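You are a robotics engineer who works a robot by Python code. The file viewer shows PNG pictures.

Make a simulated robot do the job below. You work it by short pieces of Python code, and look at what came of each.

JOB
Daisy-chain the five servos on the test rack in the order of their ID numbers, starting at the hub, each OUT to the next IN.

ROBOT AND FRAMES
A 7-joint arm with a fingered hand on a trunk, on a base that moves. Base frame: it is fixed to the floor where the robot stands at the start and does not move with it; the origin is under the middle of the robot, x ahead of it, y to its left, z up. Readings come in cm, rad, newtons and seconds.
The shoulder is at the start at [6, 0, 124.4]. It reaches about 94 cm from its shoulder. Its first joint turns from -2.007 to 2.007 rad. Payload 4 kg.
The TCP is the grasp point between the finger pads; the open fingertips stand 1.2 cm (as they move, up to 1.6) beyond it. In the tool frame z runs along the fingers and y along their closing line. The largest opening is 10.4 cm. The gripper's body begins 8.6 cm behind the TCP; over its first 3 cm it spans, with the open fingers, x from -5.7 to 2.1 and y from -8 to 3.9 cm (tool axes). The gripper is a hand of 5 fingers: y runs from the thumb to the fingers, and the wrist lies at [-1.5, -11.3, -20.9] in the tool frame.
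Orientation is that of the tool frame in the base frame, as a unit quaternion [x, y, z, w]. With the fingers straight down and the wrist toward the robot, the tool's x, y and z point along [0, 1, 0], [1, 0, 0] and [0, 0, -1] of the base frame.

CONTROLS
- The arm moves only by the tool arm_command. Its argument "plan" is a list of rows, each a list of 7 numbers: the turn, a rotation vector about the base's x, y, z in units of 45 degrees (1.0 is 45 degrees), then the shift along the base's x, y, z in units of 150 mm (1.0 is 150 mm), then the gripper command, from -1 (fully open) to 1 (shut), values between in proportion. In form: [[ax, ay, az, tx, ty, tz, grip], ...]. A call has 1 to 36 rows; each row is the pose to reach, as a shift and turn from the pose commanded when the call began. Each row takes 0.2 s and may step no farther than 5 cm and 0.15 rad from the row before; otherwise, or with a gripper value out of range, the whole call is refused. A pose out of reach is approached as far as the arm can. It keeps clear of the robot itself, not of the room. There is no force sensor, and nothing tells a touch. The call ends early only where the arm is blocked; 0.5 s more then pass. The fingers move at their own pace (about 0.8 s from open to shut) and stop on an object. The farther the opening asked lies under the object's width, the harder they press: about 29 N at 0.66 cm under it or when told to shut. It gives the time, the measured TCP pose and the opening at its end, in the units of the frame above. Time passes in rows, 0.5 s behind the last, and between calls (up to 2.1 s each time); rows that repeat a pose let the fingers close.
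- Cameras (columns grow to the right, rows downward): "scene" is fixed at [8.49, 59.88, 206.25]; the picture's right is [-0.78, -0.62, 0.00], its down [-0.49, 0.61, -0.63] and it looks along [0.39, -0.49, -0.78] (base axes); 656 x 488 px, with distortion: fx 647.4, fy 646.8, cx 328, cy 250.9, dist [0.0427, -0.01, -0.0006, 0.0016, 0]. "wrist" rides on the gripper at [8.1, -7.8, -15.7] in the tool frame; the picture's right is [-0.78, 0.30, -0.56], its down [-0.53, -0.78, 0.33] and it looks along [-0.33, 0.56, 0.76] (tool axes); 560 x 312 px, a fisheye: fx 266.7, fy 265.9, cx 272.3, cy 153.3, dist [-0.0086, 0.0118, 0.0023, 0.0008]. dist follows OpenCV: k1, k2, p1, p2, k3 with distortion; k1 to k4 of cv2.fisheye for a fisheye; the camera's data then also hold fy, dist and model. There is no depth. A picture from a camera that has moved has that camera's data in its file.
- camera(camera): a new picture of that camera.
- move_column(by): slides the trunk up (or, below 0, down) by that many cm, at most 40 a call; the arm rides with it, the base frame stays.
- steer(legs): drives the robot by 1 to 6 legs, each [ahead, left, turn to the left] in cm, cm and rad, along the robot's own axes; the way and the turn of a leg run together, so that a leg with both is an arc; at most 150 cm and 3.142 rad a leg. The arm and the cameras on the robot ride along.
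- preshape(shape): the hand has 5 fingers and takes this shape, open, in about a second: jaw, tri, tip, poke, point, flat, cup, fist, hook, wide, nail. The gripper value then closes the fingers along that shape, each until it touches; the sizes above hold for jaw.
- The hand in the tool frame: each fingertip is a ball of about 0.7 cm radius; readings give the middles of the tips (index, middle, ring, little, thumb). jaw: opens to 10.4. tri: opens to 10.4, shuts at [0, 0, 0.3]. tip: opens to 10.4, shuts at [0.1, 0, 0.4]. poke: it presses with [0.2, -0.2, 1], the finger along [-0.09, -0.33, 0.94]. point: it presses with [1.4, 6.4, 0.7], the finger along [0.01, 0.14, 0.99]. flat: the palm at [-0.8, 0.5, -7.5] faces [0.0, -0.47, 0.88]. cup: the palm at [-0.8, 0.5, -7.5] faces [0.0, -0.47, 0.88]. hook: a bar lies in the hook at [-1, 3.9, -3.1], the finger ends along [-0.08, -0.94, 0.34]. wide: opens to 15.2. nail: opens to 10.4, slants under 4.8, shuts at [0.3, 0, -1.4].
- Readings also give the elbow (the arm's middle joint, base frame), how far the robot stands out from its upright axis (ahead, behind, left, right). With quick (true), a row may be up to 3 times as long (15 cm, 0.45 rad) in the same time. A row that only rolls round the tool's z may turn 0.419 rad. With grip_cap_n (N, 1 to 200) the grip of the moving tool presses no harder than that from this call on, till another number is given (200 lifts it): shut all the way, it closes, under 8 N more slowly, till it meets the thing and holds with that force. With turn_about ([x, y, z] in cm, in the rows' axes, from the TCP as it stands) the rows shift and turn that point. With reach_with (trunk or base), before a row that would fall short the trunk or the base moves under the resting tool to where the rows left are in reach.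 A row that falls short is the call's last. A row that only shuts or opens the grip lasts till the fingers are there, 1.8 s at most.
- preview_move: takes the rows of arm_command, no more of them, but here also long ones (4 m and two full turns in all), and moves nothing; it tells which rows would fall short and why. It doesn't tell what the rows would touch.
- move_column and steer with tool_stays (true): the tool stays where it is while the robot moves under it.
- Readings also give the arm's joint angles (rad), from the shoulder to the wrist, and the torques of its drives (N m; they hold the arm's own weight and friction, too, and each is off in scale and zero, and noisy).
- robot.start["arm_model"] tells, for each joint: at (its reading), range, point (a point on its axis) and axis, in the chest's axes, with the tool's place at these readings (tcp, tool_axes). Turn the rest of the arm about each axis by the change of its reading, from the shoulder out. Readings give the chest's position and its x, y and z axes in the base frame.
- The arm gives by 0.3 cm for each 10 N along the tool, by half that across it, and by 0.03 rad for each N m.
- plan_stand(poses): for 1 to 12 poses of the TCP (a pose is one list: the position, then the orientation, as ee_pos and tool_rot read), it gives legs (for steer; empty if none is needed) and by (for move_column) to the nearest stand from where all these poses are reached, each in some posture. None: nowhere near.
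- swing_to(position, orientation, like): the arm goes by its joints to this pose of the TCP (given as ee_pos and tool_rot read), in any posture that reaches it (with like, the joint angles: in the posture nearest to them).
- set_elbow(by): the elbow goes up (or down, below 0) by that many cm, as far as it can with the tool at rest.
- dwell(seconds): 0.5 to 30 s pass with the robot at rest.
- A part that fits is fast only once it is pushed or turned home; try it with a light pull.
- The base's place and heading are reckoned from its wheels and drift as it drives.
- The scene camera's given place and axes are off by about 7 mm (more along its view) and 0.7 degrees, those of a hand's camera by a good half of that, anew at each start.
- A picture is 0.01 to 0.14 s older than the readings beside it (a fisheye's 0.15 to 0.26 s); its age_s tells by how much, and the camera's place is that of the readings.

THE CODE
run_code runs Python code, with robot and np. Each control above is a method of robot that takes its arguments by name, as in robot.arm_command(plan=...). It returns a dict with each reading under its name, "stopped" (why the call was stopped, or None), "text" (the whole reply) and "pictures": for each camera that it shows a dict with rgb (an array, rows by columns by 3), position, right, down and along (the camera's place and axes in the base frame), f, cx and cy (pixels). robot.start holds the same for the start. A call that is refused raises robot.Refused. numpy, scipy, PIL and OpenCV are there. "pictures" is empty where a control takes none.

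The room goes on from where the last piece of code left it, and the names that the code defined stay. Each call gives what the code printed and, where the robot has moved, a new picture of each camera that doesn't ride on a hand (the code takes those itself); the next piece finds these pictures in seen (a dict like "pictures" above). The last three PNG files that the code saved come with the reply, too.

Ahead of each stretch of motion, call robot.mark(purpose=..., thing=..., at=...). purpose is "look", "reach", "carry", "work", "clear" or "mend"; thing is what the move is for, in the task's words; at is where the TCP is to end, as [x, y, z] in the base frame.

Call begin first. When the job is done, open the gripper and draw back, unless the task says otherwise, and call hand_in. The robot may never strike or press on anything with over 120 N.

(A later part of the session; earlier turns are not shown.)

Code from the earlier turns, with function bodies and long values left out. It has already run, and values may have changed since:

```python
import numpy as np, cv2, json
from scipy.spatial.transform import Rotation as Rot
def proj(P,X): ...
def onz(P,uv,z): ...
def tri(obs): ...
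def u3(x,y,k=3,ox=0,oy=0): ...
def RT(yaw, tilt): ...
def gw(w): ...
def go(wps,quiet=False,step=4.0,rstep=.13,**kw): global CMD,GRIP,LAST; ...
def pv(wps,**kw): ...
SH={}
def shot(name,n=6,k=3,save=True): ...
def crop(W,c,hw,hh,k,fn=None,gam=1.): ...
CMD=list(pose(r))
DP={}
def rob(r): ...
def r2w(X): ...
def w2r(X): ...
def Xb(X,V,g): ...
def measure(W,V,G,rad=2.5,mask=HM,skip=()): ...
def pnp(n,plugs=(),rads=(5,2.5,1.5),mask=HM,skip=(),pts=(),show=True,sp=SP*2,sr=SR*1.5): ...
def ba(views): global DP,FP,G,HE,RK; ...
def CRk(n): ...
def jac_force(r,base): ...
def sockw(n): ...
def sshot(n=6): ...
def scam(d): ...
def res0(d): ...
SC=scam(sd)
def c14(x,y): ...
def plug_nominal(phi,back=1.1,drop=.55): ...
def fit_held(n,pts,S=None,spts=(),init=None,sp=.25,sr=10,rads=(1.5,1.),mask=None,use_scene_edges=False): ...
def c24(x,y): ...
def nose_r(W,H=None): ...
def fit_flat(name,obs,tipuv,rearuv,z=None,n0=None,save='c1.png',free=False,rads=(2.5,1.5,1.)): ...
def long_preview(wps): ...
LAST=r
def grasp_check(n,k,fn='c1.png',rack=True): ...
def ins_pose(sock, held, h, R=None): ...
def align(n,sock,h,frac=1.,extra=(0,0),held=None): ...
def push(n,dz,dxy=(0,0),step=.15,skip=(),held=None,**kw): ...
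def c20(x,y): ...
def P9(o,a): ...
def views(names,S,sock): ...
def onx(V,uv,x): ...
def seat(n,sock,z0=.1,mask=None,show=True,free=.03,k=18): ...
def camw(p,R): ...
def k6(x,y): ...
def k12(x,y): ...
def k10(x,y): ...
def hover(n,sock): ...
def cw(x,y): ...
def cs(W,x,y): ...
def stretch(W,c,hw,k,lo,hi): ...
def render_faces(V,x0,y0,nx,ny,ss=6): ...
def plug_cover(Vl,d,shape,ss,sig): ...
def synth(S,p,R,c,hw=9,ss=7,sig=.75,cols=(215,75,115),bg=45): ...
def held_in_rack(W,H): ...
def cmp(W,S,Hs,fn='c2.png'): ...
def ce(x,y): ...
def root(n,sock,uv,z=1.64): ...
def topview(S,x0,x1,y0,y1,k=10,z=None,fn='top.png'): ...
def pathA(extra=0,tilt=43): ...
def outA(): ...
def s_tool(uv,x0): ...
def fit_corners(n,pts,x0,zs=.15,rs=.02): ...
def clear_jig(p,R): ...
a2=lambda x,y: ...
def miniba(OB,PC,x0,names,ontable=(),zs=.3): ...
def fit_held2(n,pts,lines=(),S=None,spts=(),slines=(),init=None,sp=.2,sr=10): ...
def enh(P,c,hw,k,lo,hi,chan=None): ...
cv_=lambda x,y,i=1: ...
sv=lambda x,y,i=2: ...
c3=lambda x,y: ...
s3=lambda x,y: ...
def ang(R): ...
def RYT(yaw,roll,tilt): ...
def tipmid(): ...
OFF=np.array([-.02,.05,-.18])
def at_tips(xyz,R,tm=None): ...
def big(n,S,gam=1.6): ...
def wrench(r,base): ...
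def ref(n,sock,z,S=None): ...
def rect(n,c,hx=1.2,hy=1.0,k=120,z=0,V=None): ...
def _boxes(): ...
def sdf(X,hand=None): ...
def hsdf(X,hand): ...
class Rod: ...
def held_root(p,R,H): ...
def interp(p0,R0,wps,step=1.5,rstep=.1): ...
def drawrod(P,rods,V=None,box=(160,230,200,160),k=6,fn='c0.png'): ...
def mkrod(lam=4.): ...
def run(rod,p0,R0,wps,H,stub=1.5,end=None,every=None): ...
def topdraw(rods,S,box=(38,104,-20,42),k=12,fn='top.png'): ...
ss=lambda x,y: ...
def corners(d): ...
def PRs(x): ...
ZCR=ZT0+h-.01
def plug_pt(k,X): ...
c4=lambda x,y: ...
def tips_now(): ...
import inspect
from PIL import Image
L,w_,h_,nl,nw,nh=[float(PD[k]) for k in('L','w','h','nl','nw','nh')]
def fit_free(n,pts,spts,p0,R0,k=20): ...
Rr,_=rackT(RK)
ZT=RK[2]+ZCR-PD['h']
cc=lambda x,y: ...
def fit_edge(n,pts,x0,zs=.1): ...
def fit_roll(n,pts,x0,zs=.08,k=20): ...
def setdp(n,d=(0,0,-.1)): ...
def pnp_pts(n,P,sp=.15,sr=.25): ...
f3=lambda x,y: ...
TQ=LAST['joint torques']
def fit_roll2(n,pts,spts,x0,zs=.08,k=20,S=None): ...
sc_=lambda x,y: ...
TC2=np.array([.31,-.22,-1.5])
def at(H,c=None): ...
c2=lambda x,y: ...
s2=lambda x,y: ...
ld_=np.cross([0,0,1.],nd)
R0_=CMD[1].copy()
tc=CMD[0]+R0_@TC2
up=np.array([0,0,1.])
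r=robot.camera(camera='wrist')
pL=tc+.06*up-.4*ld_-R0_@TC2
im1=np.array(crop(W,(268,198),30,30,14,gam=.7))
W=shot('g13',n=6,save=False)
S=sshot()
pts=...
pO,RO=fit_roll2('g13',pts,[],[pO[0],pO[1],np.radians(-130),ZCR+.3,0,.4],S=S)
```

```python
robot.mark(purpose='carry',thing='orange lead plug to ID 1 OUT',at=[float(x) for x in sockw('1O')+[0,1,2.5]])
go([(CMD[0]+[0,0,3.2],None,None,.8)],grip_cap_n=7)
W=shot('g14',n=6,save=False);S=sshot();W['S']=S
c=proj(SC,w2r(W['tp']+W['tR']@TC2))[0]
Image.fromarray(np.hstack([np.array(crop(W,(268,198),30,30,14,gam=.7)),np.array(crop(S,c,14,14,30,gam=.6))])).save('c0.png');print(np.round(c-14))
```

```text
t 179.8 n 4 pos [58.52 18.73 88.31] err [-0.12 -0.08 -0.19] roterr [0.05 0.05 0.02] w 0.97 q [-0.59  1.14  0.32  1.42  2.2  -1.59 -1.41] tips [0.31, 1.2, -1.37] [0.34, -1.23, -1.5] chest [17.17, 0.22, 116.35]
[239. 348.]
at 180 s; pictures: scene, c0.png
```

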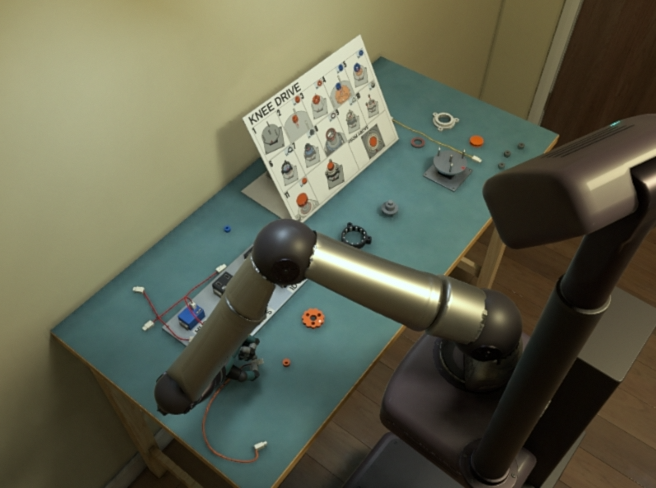

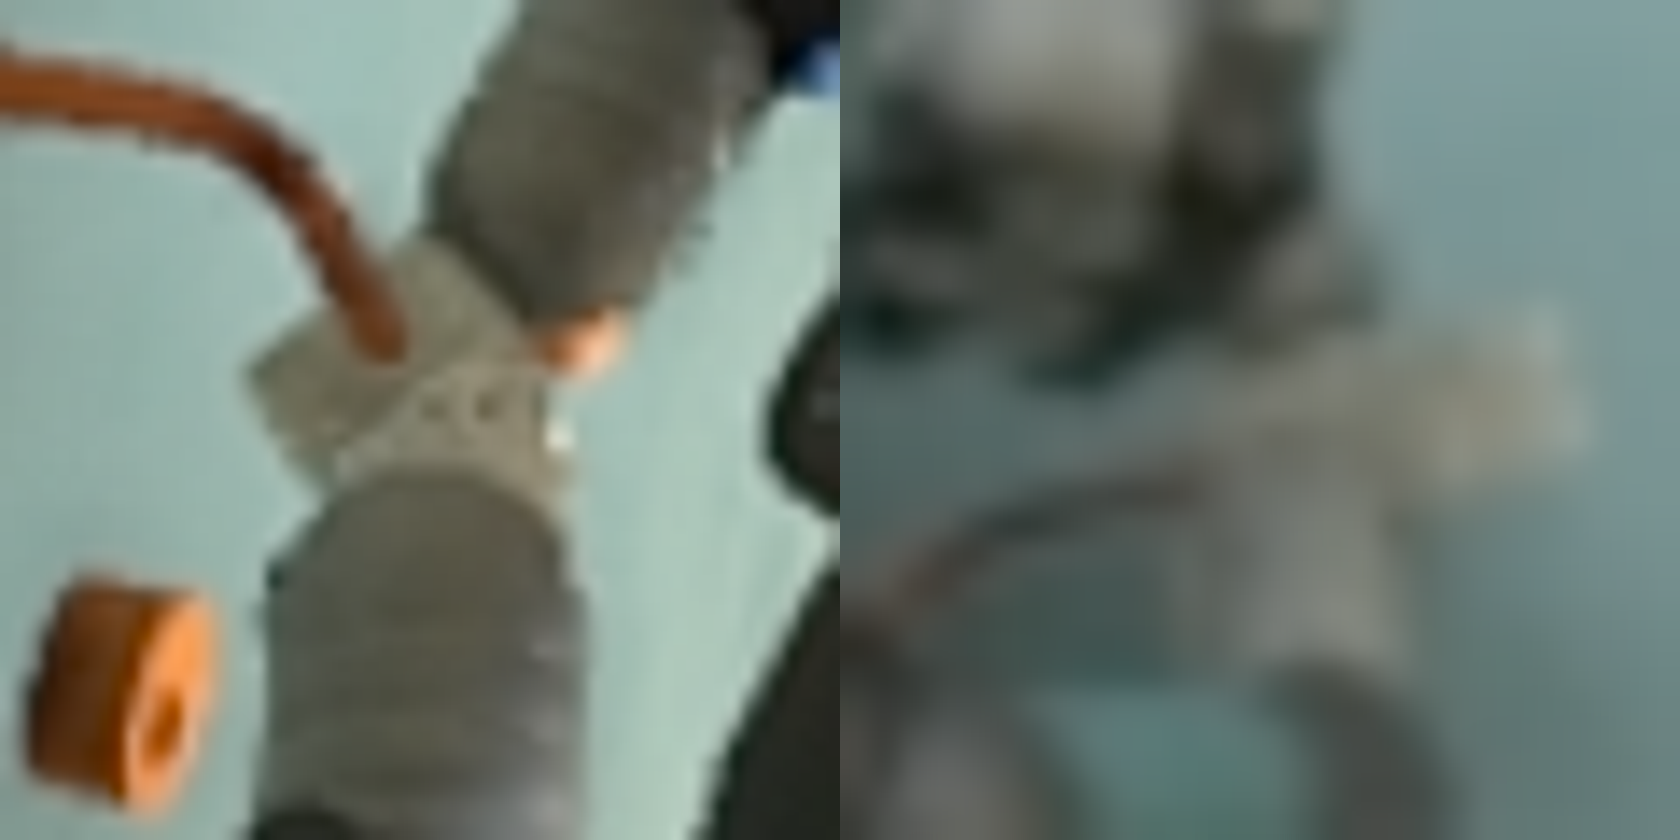

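```python
W=SH['g14'];DP['g14']=DP['g8'].copy();W['vp']=W['tp']+DP['g14'][:3];W['vR']=Rot.from_rotvec(DP['g14'][3:]).as_matrix()@W['tR'];W['so']=np.array([241,350])
s2=lambda x,y:u3(x-840,y,30,239,348)
W13=SH['g13'];init=(W13['vR'].T@(r2w(pO-.25*RO[:,0])-W13['vp']),W13['vR'].T@Rr@RO)
pts=[((-L,w_,h_),c2(518,338),.7),((-L,-w_,h_),c2(330,470),.7),((-L,-w_,-h_),c2(245,372),.5),((-L,w_,-h_),c2(425,232),.5),((-L,0,0),c2(382,350),.6),((nl,nw,nh),c2(572,490),1.5)]
spts=[((nl,0,0),s2(1570,382),.7),((-L,0,0),s2(1200,478),1)]
H1=fit_held2('g14',pts,S=S,spts=spts,init=init,sp=.15,sr=15)
print('nose in tool',H1[1][:,0],'width',H1[1][:,1])
p,R=ins_pose('1O',H1,1.0);print(p,ang(R))
```

```text
res [ 0.4 -1.1 -0.3  0.9 -0.7  0.4  1.  -0.7 -0.2  0.2 -0.5  0.6  0.1 -0.5  1.1 -0.3]
rot(roll,pitch,yaw) [12.37  3.79  7.34] sd [0.07 0.07 0.09] [1.98 2.85 2.1 ]
in rack: shoulder [-15.39  10.27  -0.15] nose tip [-15.82   9.68  -0.1 ] axis [-0.59 -0.81  0.07] width dir [ 0.68 -0.45  0.59]
tips in plug [-0.89  1.22 -0.47 -1.24 -0.67  1.02]
nose in tool [-0.72  0.1   0.69] width [-0.35  0.8  -0.48]
[69.3  18.33 90.27] yaw 38.6 roll 5.7 tilt -46.0
at 180 s; pictures: c1.png
```

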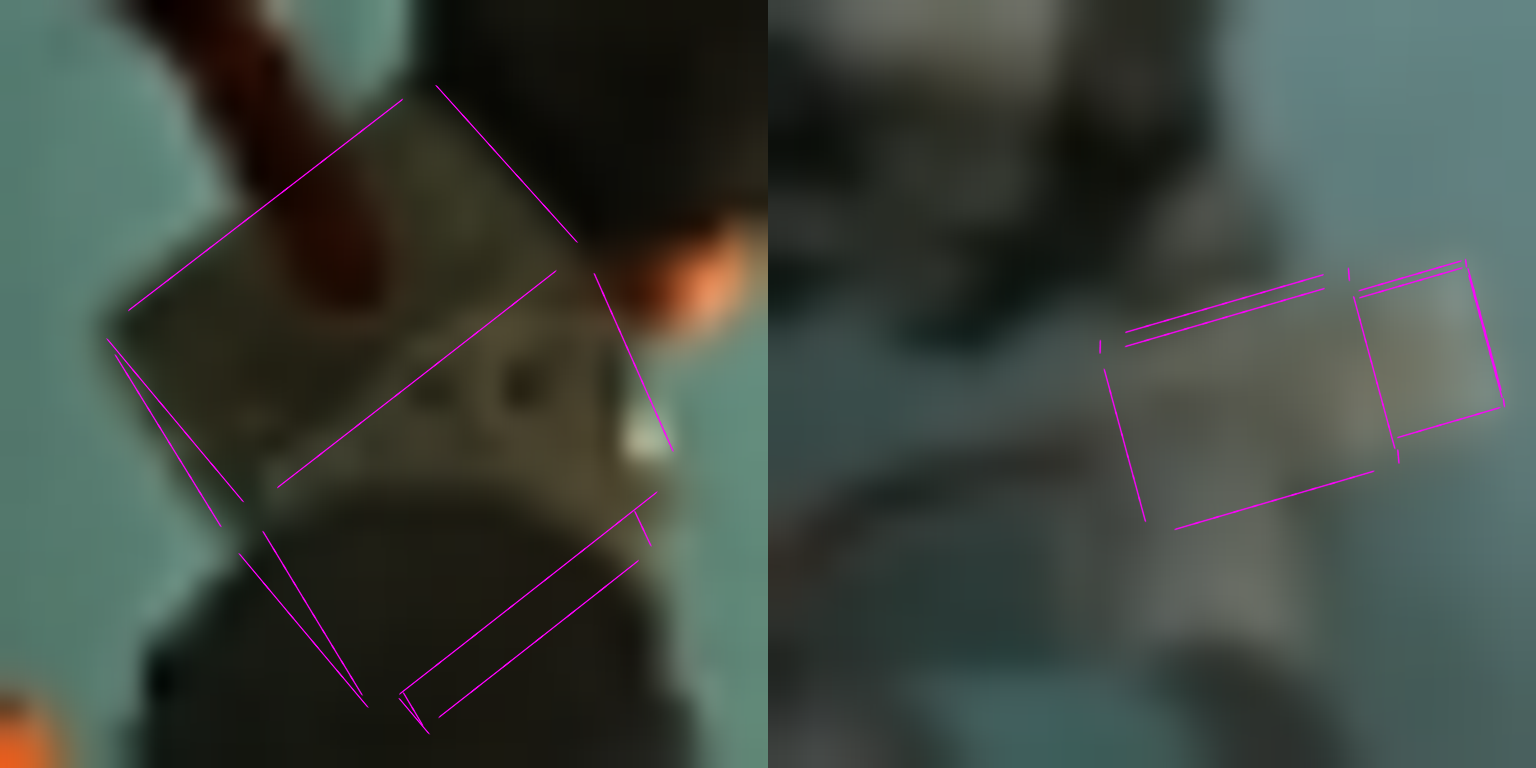

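```python
p=p-OFF
from scipy.spatial.transform import Slerp
def slerp(R0,R1,s): return Rot.from_rotvec(Rot.from_matrix(R1@R0.T).as_rotvec()*s).as_matrix()@R0
Ra=CMD[1]
w=[(np.array([59.5,17.5,91.5]),slerp(Ra,R,.3),None),(np.array([62.5,15.5,93.]),slerp(Ra,R,.7),None),(p+[-2.4,-1.9,1.8],R,None),(p+[-.3,-.3,.8],R,None,2),(p,R,None,.8)]
pv(w,rstep=.12)
go(w,rstep=.12,grip_cap_n=7);TQ=LAST['joint torques']
W,S=hover('g15','1O');big('g15',S,gam=1.2)
```

```text
21 every row is in reach
fingertips at the last pose, as now bent (base frame): [[70.8, 18.5, 91.4], [72.0, 14.9, 93.5], [72.9, 13.3, 92.8], [73.5, 12.2, 92.5], [68.9, 16.9, 91.7]]
t 184.9 n 21 pos [69.17 18.2  90.28] err [-0.15 -0.08 -0.17] roterr [ 0.01  0.36 -0.14] w 0.01 q [ 0.82  1.87  1.54  1.56  2.   -0.92 -3.01] tips [0.35, 0.39, -1.47] [0.16, -0.65, -1.53] chest [17.23, -0.06, 116.45]
g15 edges 58 med 0.12 dp [-0.04  0.03  0.  ] [0.1  0.02 0.07] TCP [69.13 18.23 90.28] minus cmd [-0.19 -0.06 -0.17] [ 0.11  0.38 -0.07]
wrist origin 251,181 k24; scene origin [210 312] k32 at x offset 768
at 185 s; pictures: scene, w_g15.png, c1.png, c0.png
```

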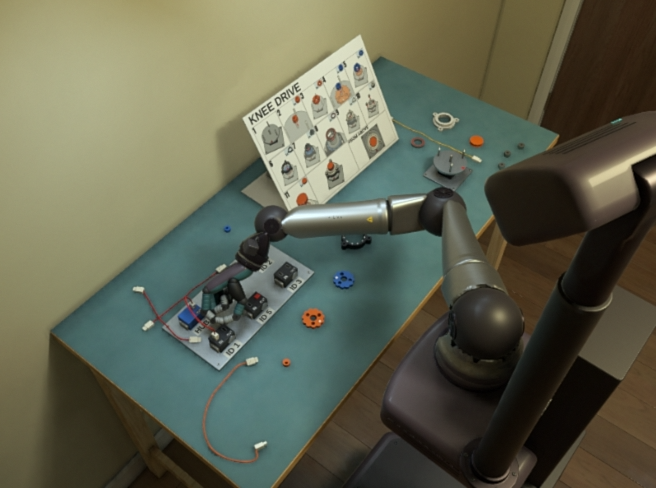

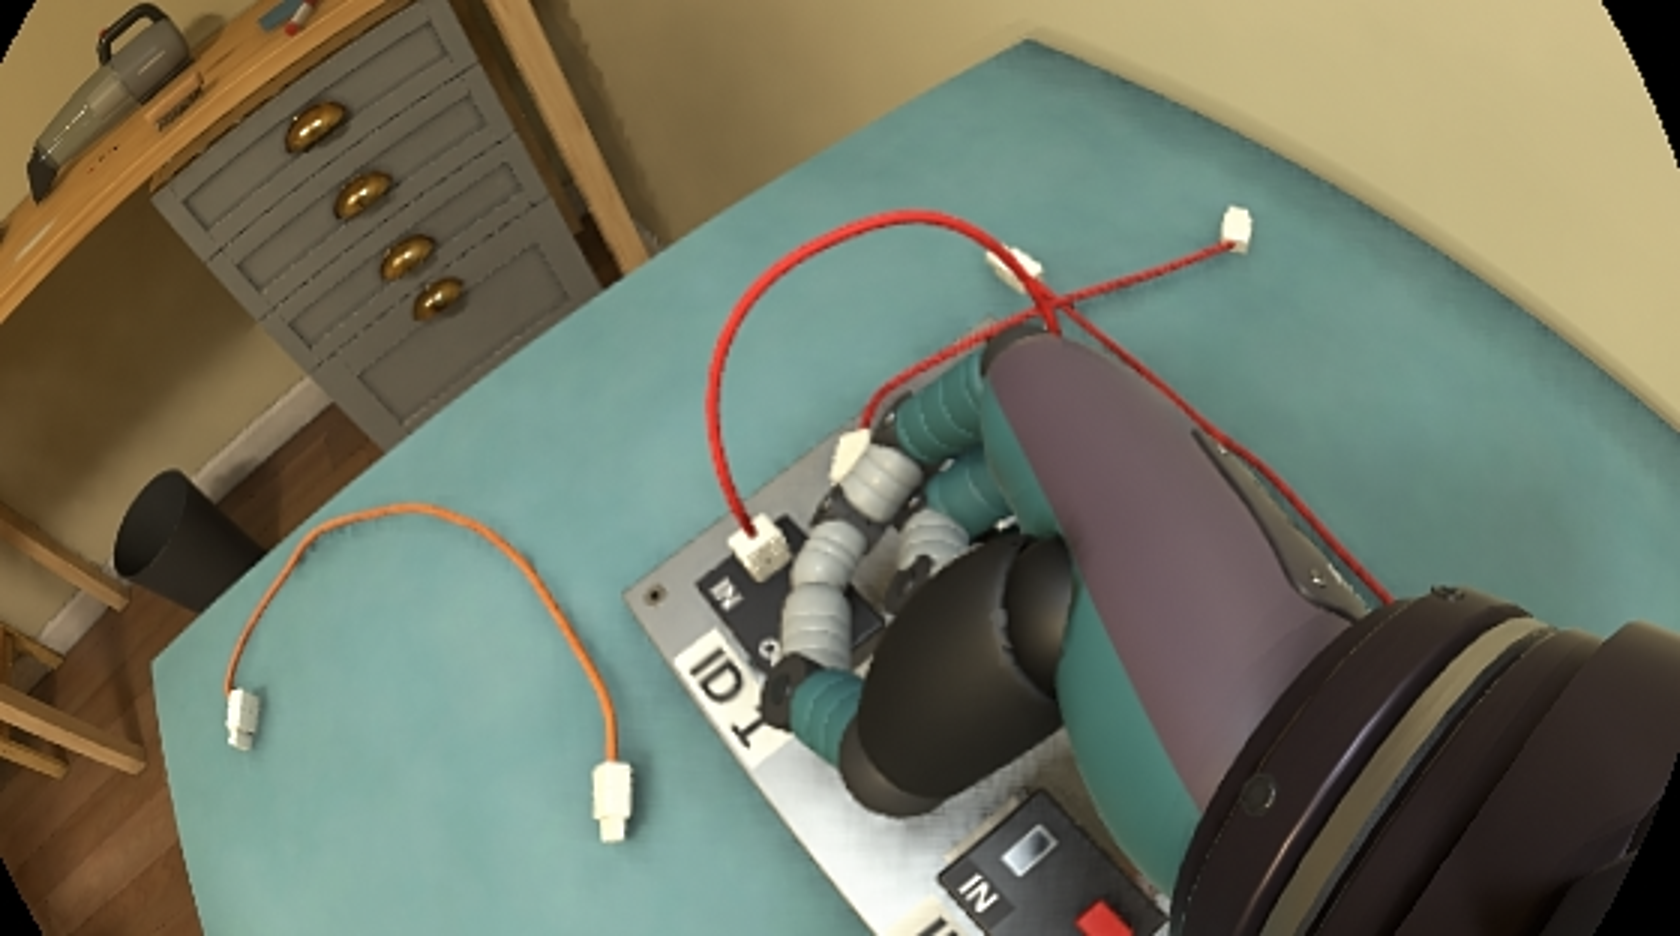

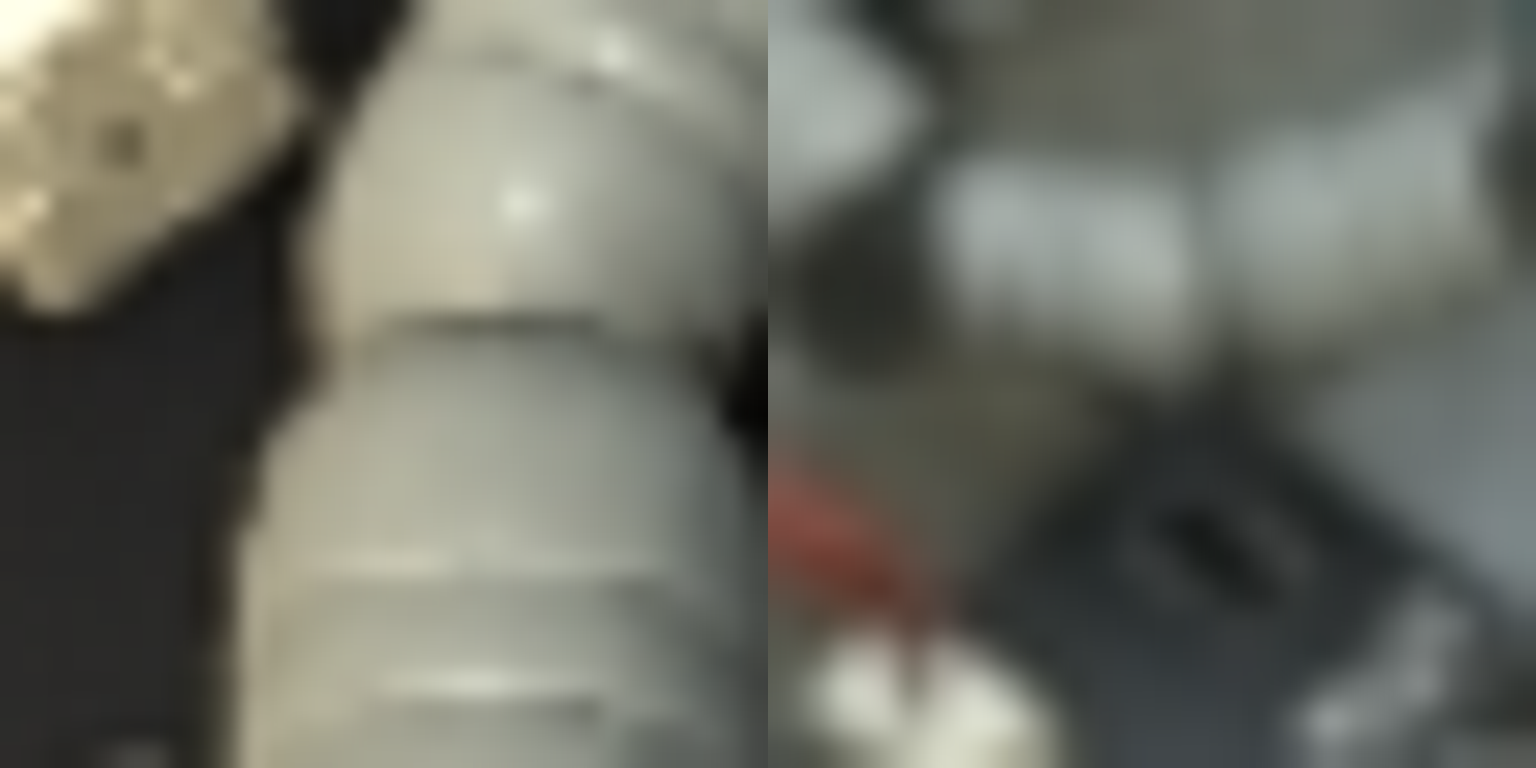

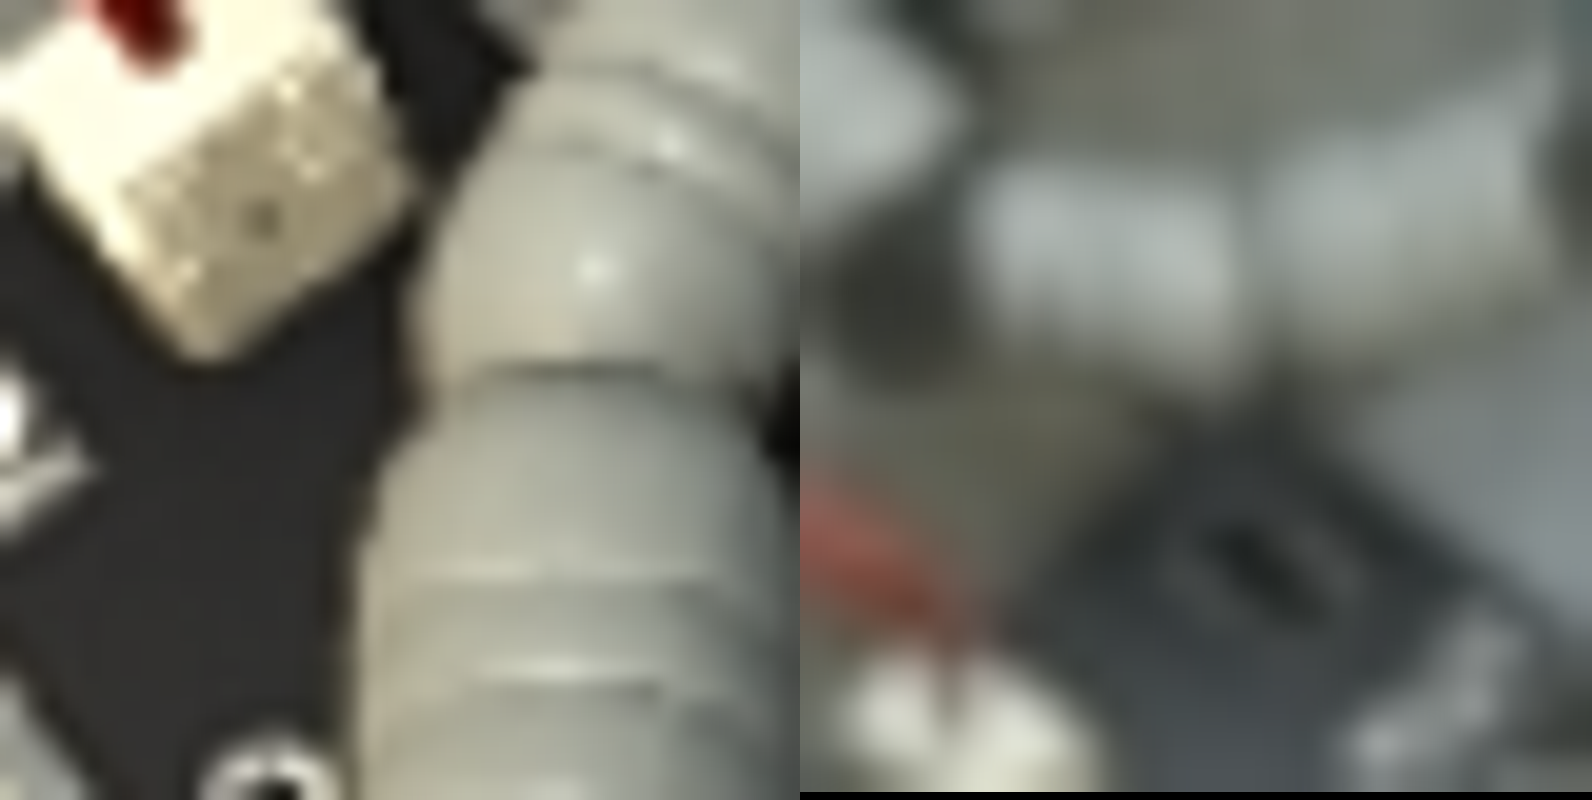

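```python
W=SH['g15'];S=W['S']
im1=np.array(crop(W,(204,265),20,22,20,gam=1.6));im2=np.array(crop(S,(251,361),11,11,40,gam=1.))
Image.fromarray(np.hstack([im1,im2])).save('c0.png')
im1=np.array(crop(W,(81,238),20,22,20,gam=1.6));im2=np.array(crop(S,(260,446),11,11,40,gam=1.))
Image.fromarray(np.hstack([im1,im2])).save('c1.png')
print(LAST['text'])
```

```text
clock: 184.9
ee_pos: [69.17, 18.2, 90.28]
tool_rot: [0.418, 0.818, 0.127, -0.374]
gripper_width: 0.01
shape: nail
fingertips: [[0.35, 0.39, -1.47], [-0.74, -0.24, -5.86], [-2.44, -0.35, -6.61], [-3.71, -0.59, -6.96], [0.16, -0.65, -1.53]]
joint angles: [0.82, 1.869, 1.536, 1.564, 2.002, -0.915, -3.007]
joint torques: [-0.49, -18.26, 5.09, 1.87, 0.73, 1.1, -0.07]
elbow: [45.98, -24.57, 106.28]
joints allow a turn about the tool's z of: [2.793, 0.0]
trunk travel left (down, up): [-74.4, 24.6]
robot x, y, heading: [16.89, -0.25, 0.007]
stands out: [60.9, 27.6, 27.6, 32.3]
chest position: [17.23, -0.06, 116.45]
chest axes: [[1.0, -0.0006, -0.0017], [0.0006, 1.0, 0.0], [0.0017, 0.0, 1.0]]
at 185 s; pictures: c0.png, c1.png
```

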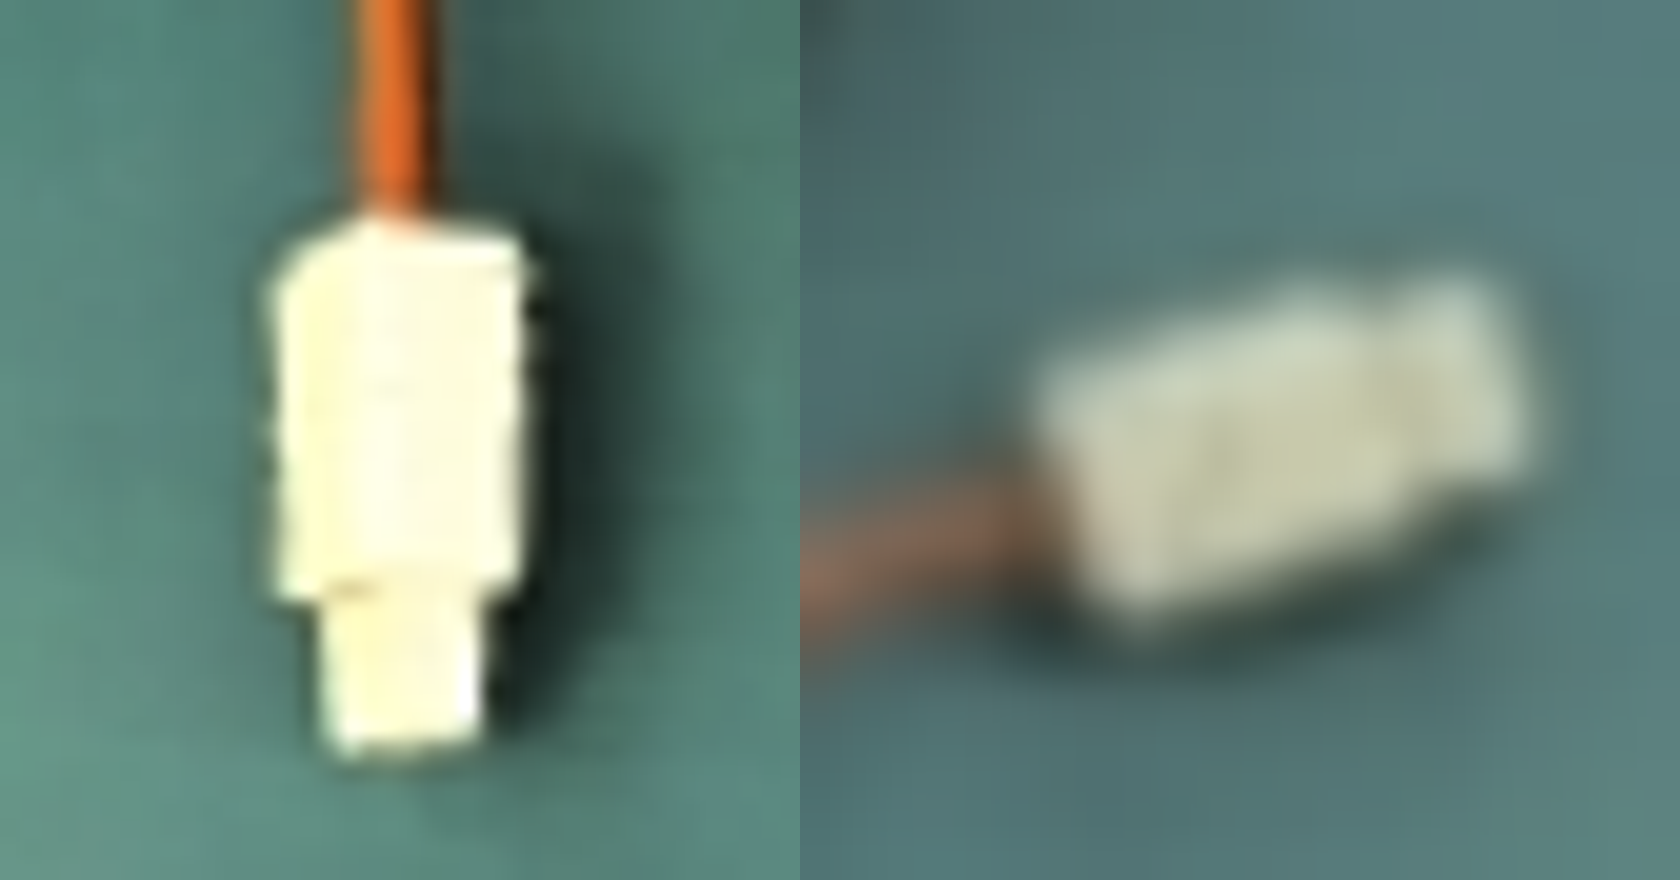

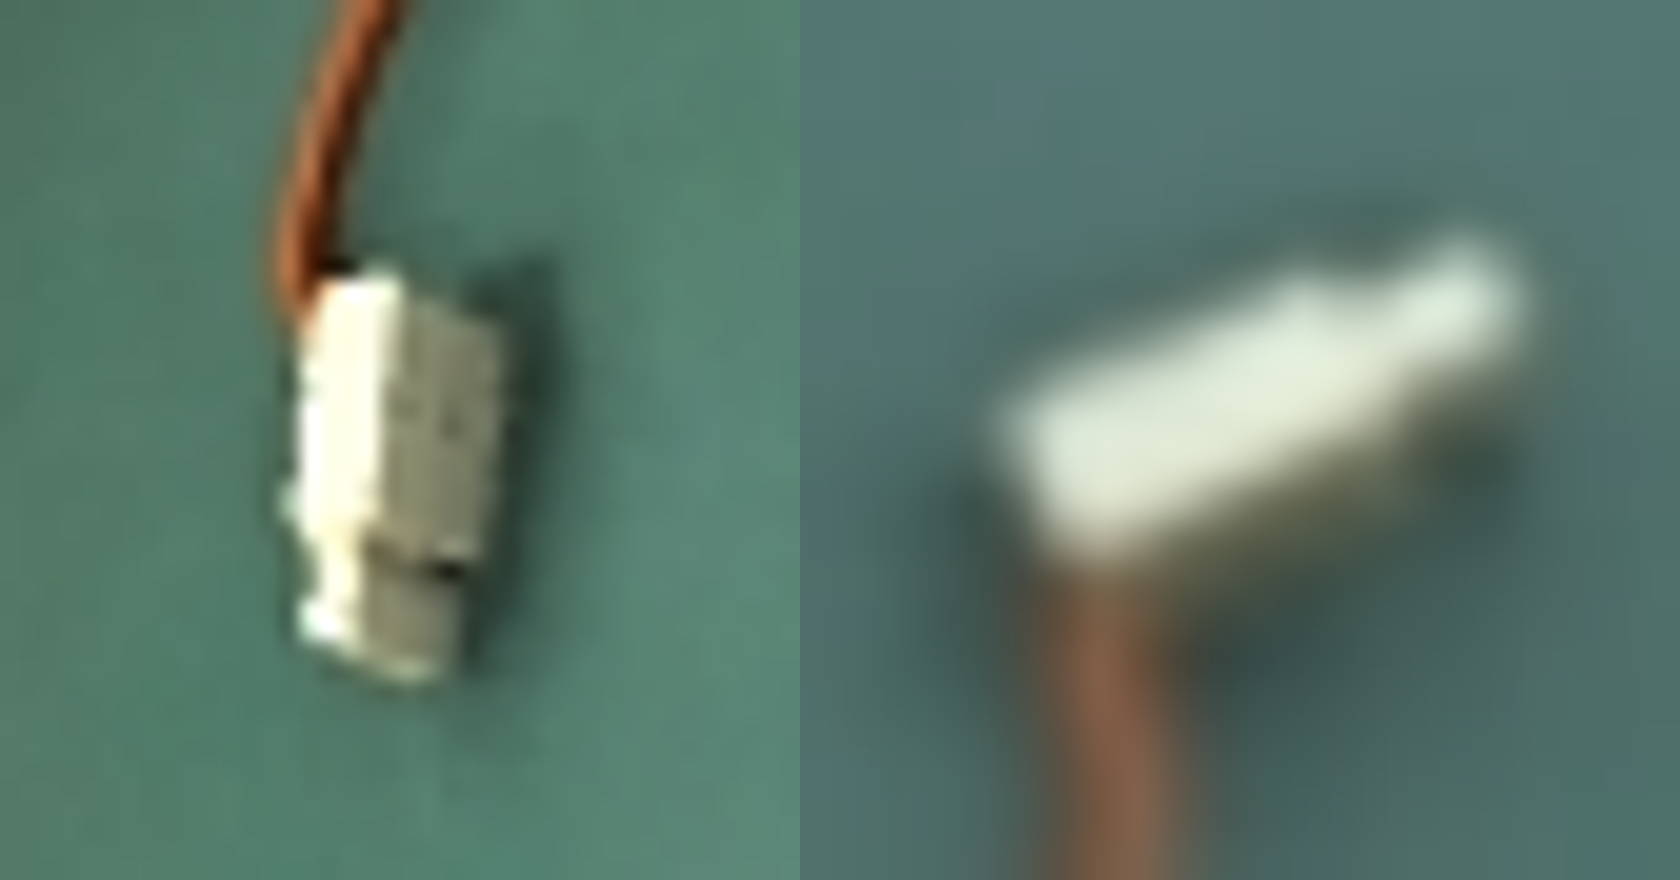

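```python
cw=lambda x,y:u3(x,y,20,184,243);sw=lambda x,y:u3(x-800,y,40,240,350)
a=onz(CRk('g15'),cw(400,590),ZCR+.2)[0];print(r2w(a))
pts=[((-L,w_,h_),cw(365,225)),((-L,-w_,h_),cw(278,285)),((-L,w_,-h_),cw(520,242)),((0,-w_,h_),cw(280,598)),((0,w_,-h_),cw(518,578)),((nl,-nw,nh),cw(335,750)),((nl,nw,-nh),cw(482,740))]
spts=[((-L,-w_,h_),sw(1135,622)),((nl,-nw,nh),sw(1530,465)),((nl,nw,nh),sw(1485,285)),((-L,w_,h_),sw(1050,385))]
for r0 in (.6,):
    pO,RO=fit_roll2('g15',pts,spts,[a[0],a[1],np.radians(-120),ZCR+.3,0,r0],S=S,k=16)
```

```text
[60.94 18.26 85.63]
res [ 0.1  0.1  0.1 -0.5  0.1 -1.5 -0.2 -0.6  0.2  0.7  0.7  0.4 -0.4  0.7 -0.2  0.  -0.6  0.1  0.9 -0.7  0.8 -0.   0.6  1.2] world [60.98 18.2  85.75] psi -119.80928673425808 pitch roll [ 0.32 44.37]
tips in plug [-4.29  9.73 -1.51 -3.25  9.59 -1.34] | along, lateral, height [-4.26  8.01  6.44 -3.22  7.79  6.46]
at 185 s; pictures: c1.png
```

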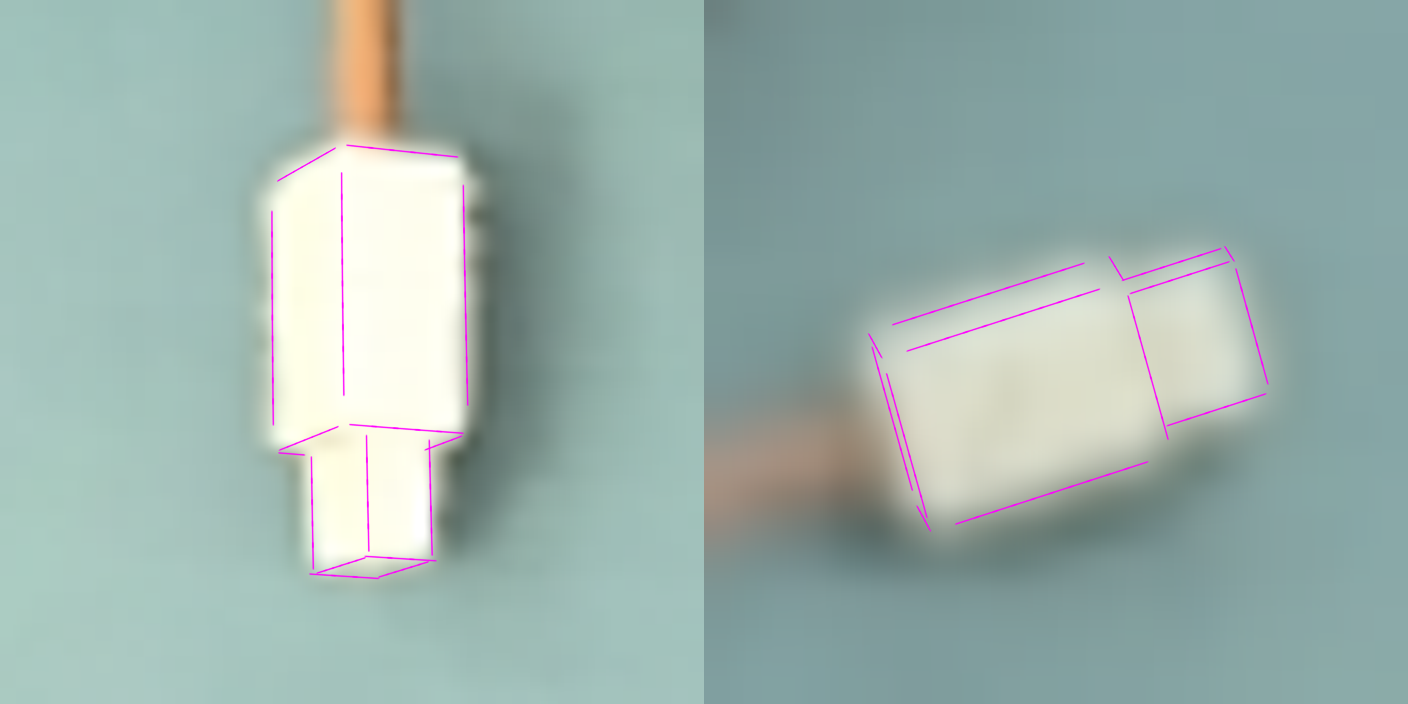

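```python
S=sshot(12)
crop(S,(228,298),40,36,14,'a.png',gam=.6)
crop(SH['g15'],(295,185),70,85,6,'b.png',gam=.7)
```

```text
a.png origin 188 262 k 14
b.png origin 225 100 k 6
at 185 s; pictures: a.png, b.png
```

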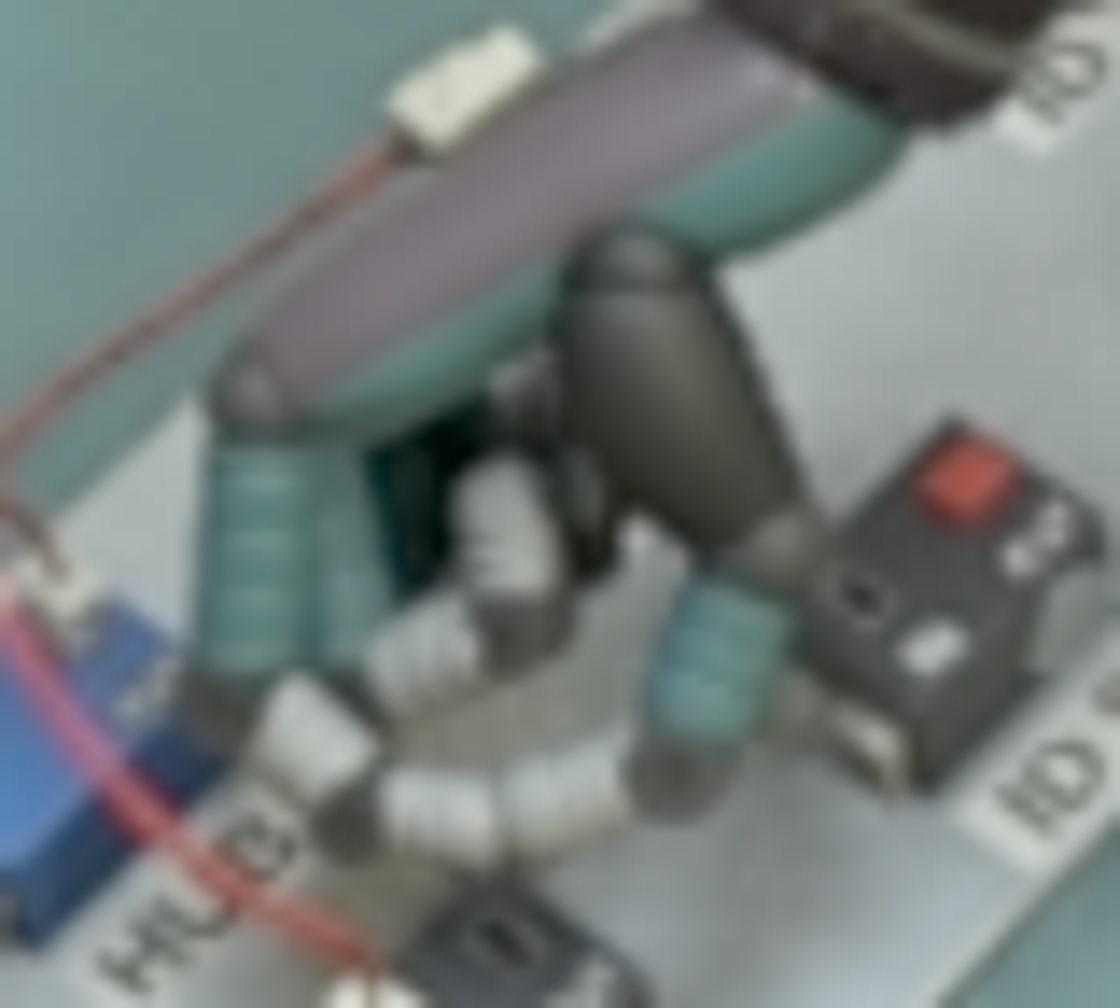

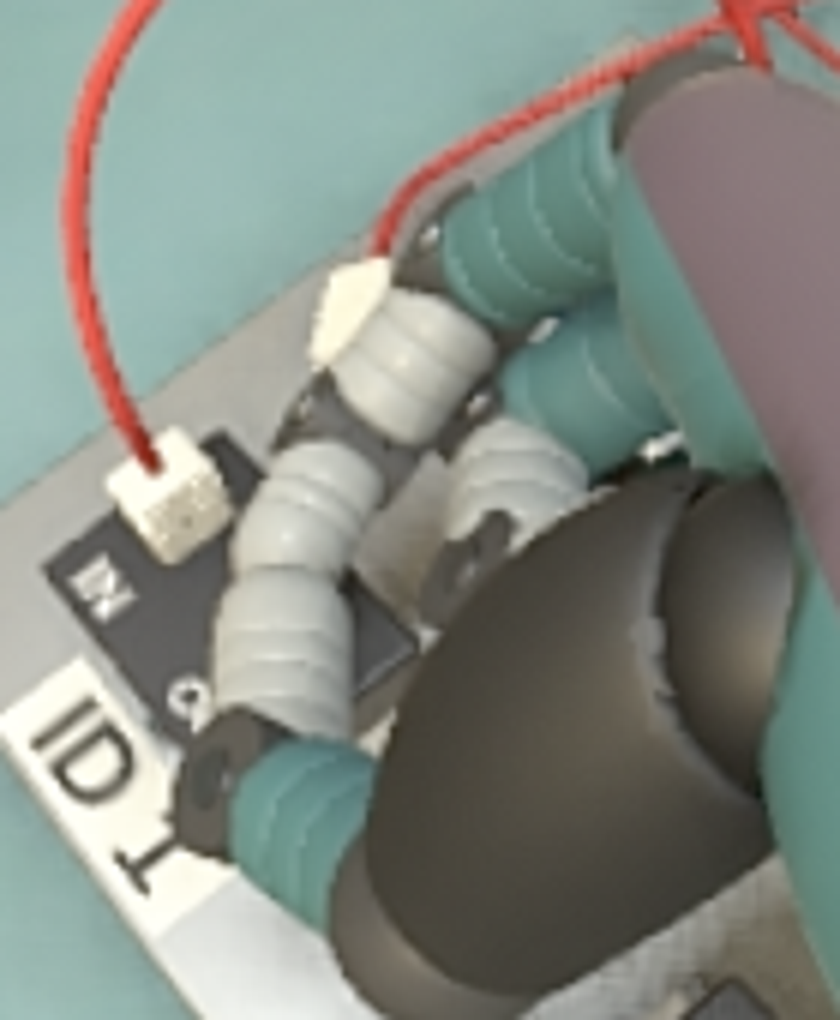

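```python
W=SH['g15'];V=CRk('g15')
sa=lambda x,y:u3(x,y,14,188,262);wb=lambda x,y:u3(x,y,6,225,100)
J={'iTip':((465,812),(292,545)),'iDIP':((352,808),(350,435)),'iPIP':((240,695),(462,272)),'iMCP':((262,392),(700,135)),
   'tTip':((540,805),(285,625)),'tIP':((680,765),(255,790)),'tMCP':((770,555),(440,905)),'mPIP':((365,700),(530,410)),'mDIP':((520,615),(485,580))}
HJ={}
for k,(s,w) in J.items():
    X,*e=tri([(SC,sa(*s)),(V,wb(*w))]);HJ[k]=(r2w(X)-W['vp'])@W['vR'];print(k,HJ[k],e)
```

```text
iTip [ 0.49  0.36 -1.67] [[array([0.2, 0.1]), array([ 0.2, -0.6])]]
iDIP [ 0.26  2.09 -1.73] [[array([0.3, 0.2]), array([ 0.4, -0.9])]]
iPIP [ 0.51  3.62 -3.56] [[array([0.2, 0.1]), array([ 0.3, -0.5])]]
iMCP [ 1.13  2.75 -8.14] [[array([0.2, 0.3]), array([ 0.8, -1. ])]]
tTip [ 0.26 -0.67 -1.7 ] [[array([-0.1, -0. ]), array([-0.1,  0.2])]]
tIP [ 0.22 -2.8  -2.21] [[array([-0.1, -0. ]), array([-0.1,  0.4])]]
tMCP [-0.26 -4.18 -5.23] [[array([-0.5, -0.1]), array([-0.5,  1.9])]]
mPIP [-1.06  2.41 -3.28] [[array([-1. , -0.6]), array([-1.5,  2.9])]]
mDIP [-0.29 -0.44 -4.47] [[array([-0., -0.]), array([-0.,  0.])]]
at 185 s; pictures: none, as the robot has not moved
```

```python
def frame(pO,RO):
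    nd=(Rr@RO[:,0])*[1,1,0];nd/=np.linalg.norm(nd);return r2w(pO),nd,np.cross([0,0,1.],nd)
sh,nd,ld_=frame(pO,RO)
TC3=np.array([.28,-.07,-1.44]);OFF3=np.array([-.05,-.02,-.2])
def atp(along,lat,H,R,tc=TC3): return np.r_[(sh+along*nd+lat*ld_)[:2],ZT+H]-R@tc-OFF3
R=RT(-31,45);Ra=CMD[1]
w=[(CMD[0]+[-1.5,-1.2,2],None,gw(.5)),(np.array([62.5,16.,93.]),slerp(Ra,R,.45),gw(1.5)),(atp(-1,-1.,5,R),R,gw(2.1)),(atp(-.95,-.2,2.6,R),R,None),(atp(-.95,-.2,1.05,R),R,None,.8),(atp(-.95,-2.3,1.05,R),R,None,.7)]
pv(w,rstep=.14)
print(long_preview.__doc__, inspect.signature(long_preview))
```

```text
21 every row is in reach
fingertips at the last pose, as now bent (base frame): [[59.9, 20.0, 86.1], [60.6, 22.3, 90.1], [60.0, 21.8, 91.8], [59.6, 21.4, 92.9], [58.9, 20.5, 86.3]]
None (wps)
at 185 s; pictures: scene
```

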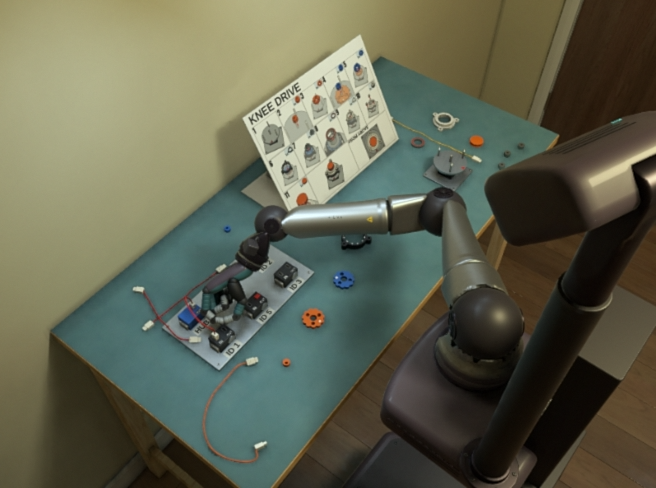

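```python
robot.mark(purpose='mend',thing='orange lead plug that slipped',at=[float(x) for x in w[-1][0]])
go(w,rstep=.14,grip_cap_n=9);TQ=LAST['joint torques']
def look2(n,kk=14):
    W=shot(n,n=6,save=False);S=sshot();W['S']=S
    c=proj(SC,w2r(W['tp']+W['tR']@TC2))[0];W['so']=np.round(c-14).astype(int)
    Image.fromarray(np.hstack([np.array(crop(W,(268,198),30,30,14,gam=.7)),np.array(crop(S,W['so']+14,14,14,30,gam=.6))])).save('c0.png')
    return W,S
s2=lambda x,y:u3(x-840,y,30,*W['so'])
W,S=look2('h1')
Image.fromarray(W['rgb'].astype(np.uint8)).resize((560*3,312*3),Image.BICUBIC).save('w.png')
```

```text
t 190.4 n 21 pos [58.97 19.11 85.35] err [ 0.03  0.   -0.14] roterr [ 0.16  0.04 -0.09] w 2.12 q [-0.34  1.31  0.74  1.49  1.75 -1.75 -1.26] tips [0.27, 1.82, -1.39] [0.21, -1.85, -1.6] chest [17.23, 0.21, 116.56]
at 190 s; pictures: scene, c0.png, w.png
```

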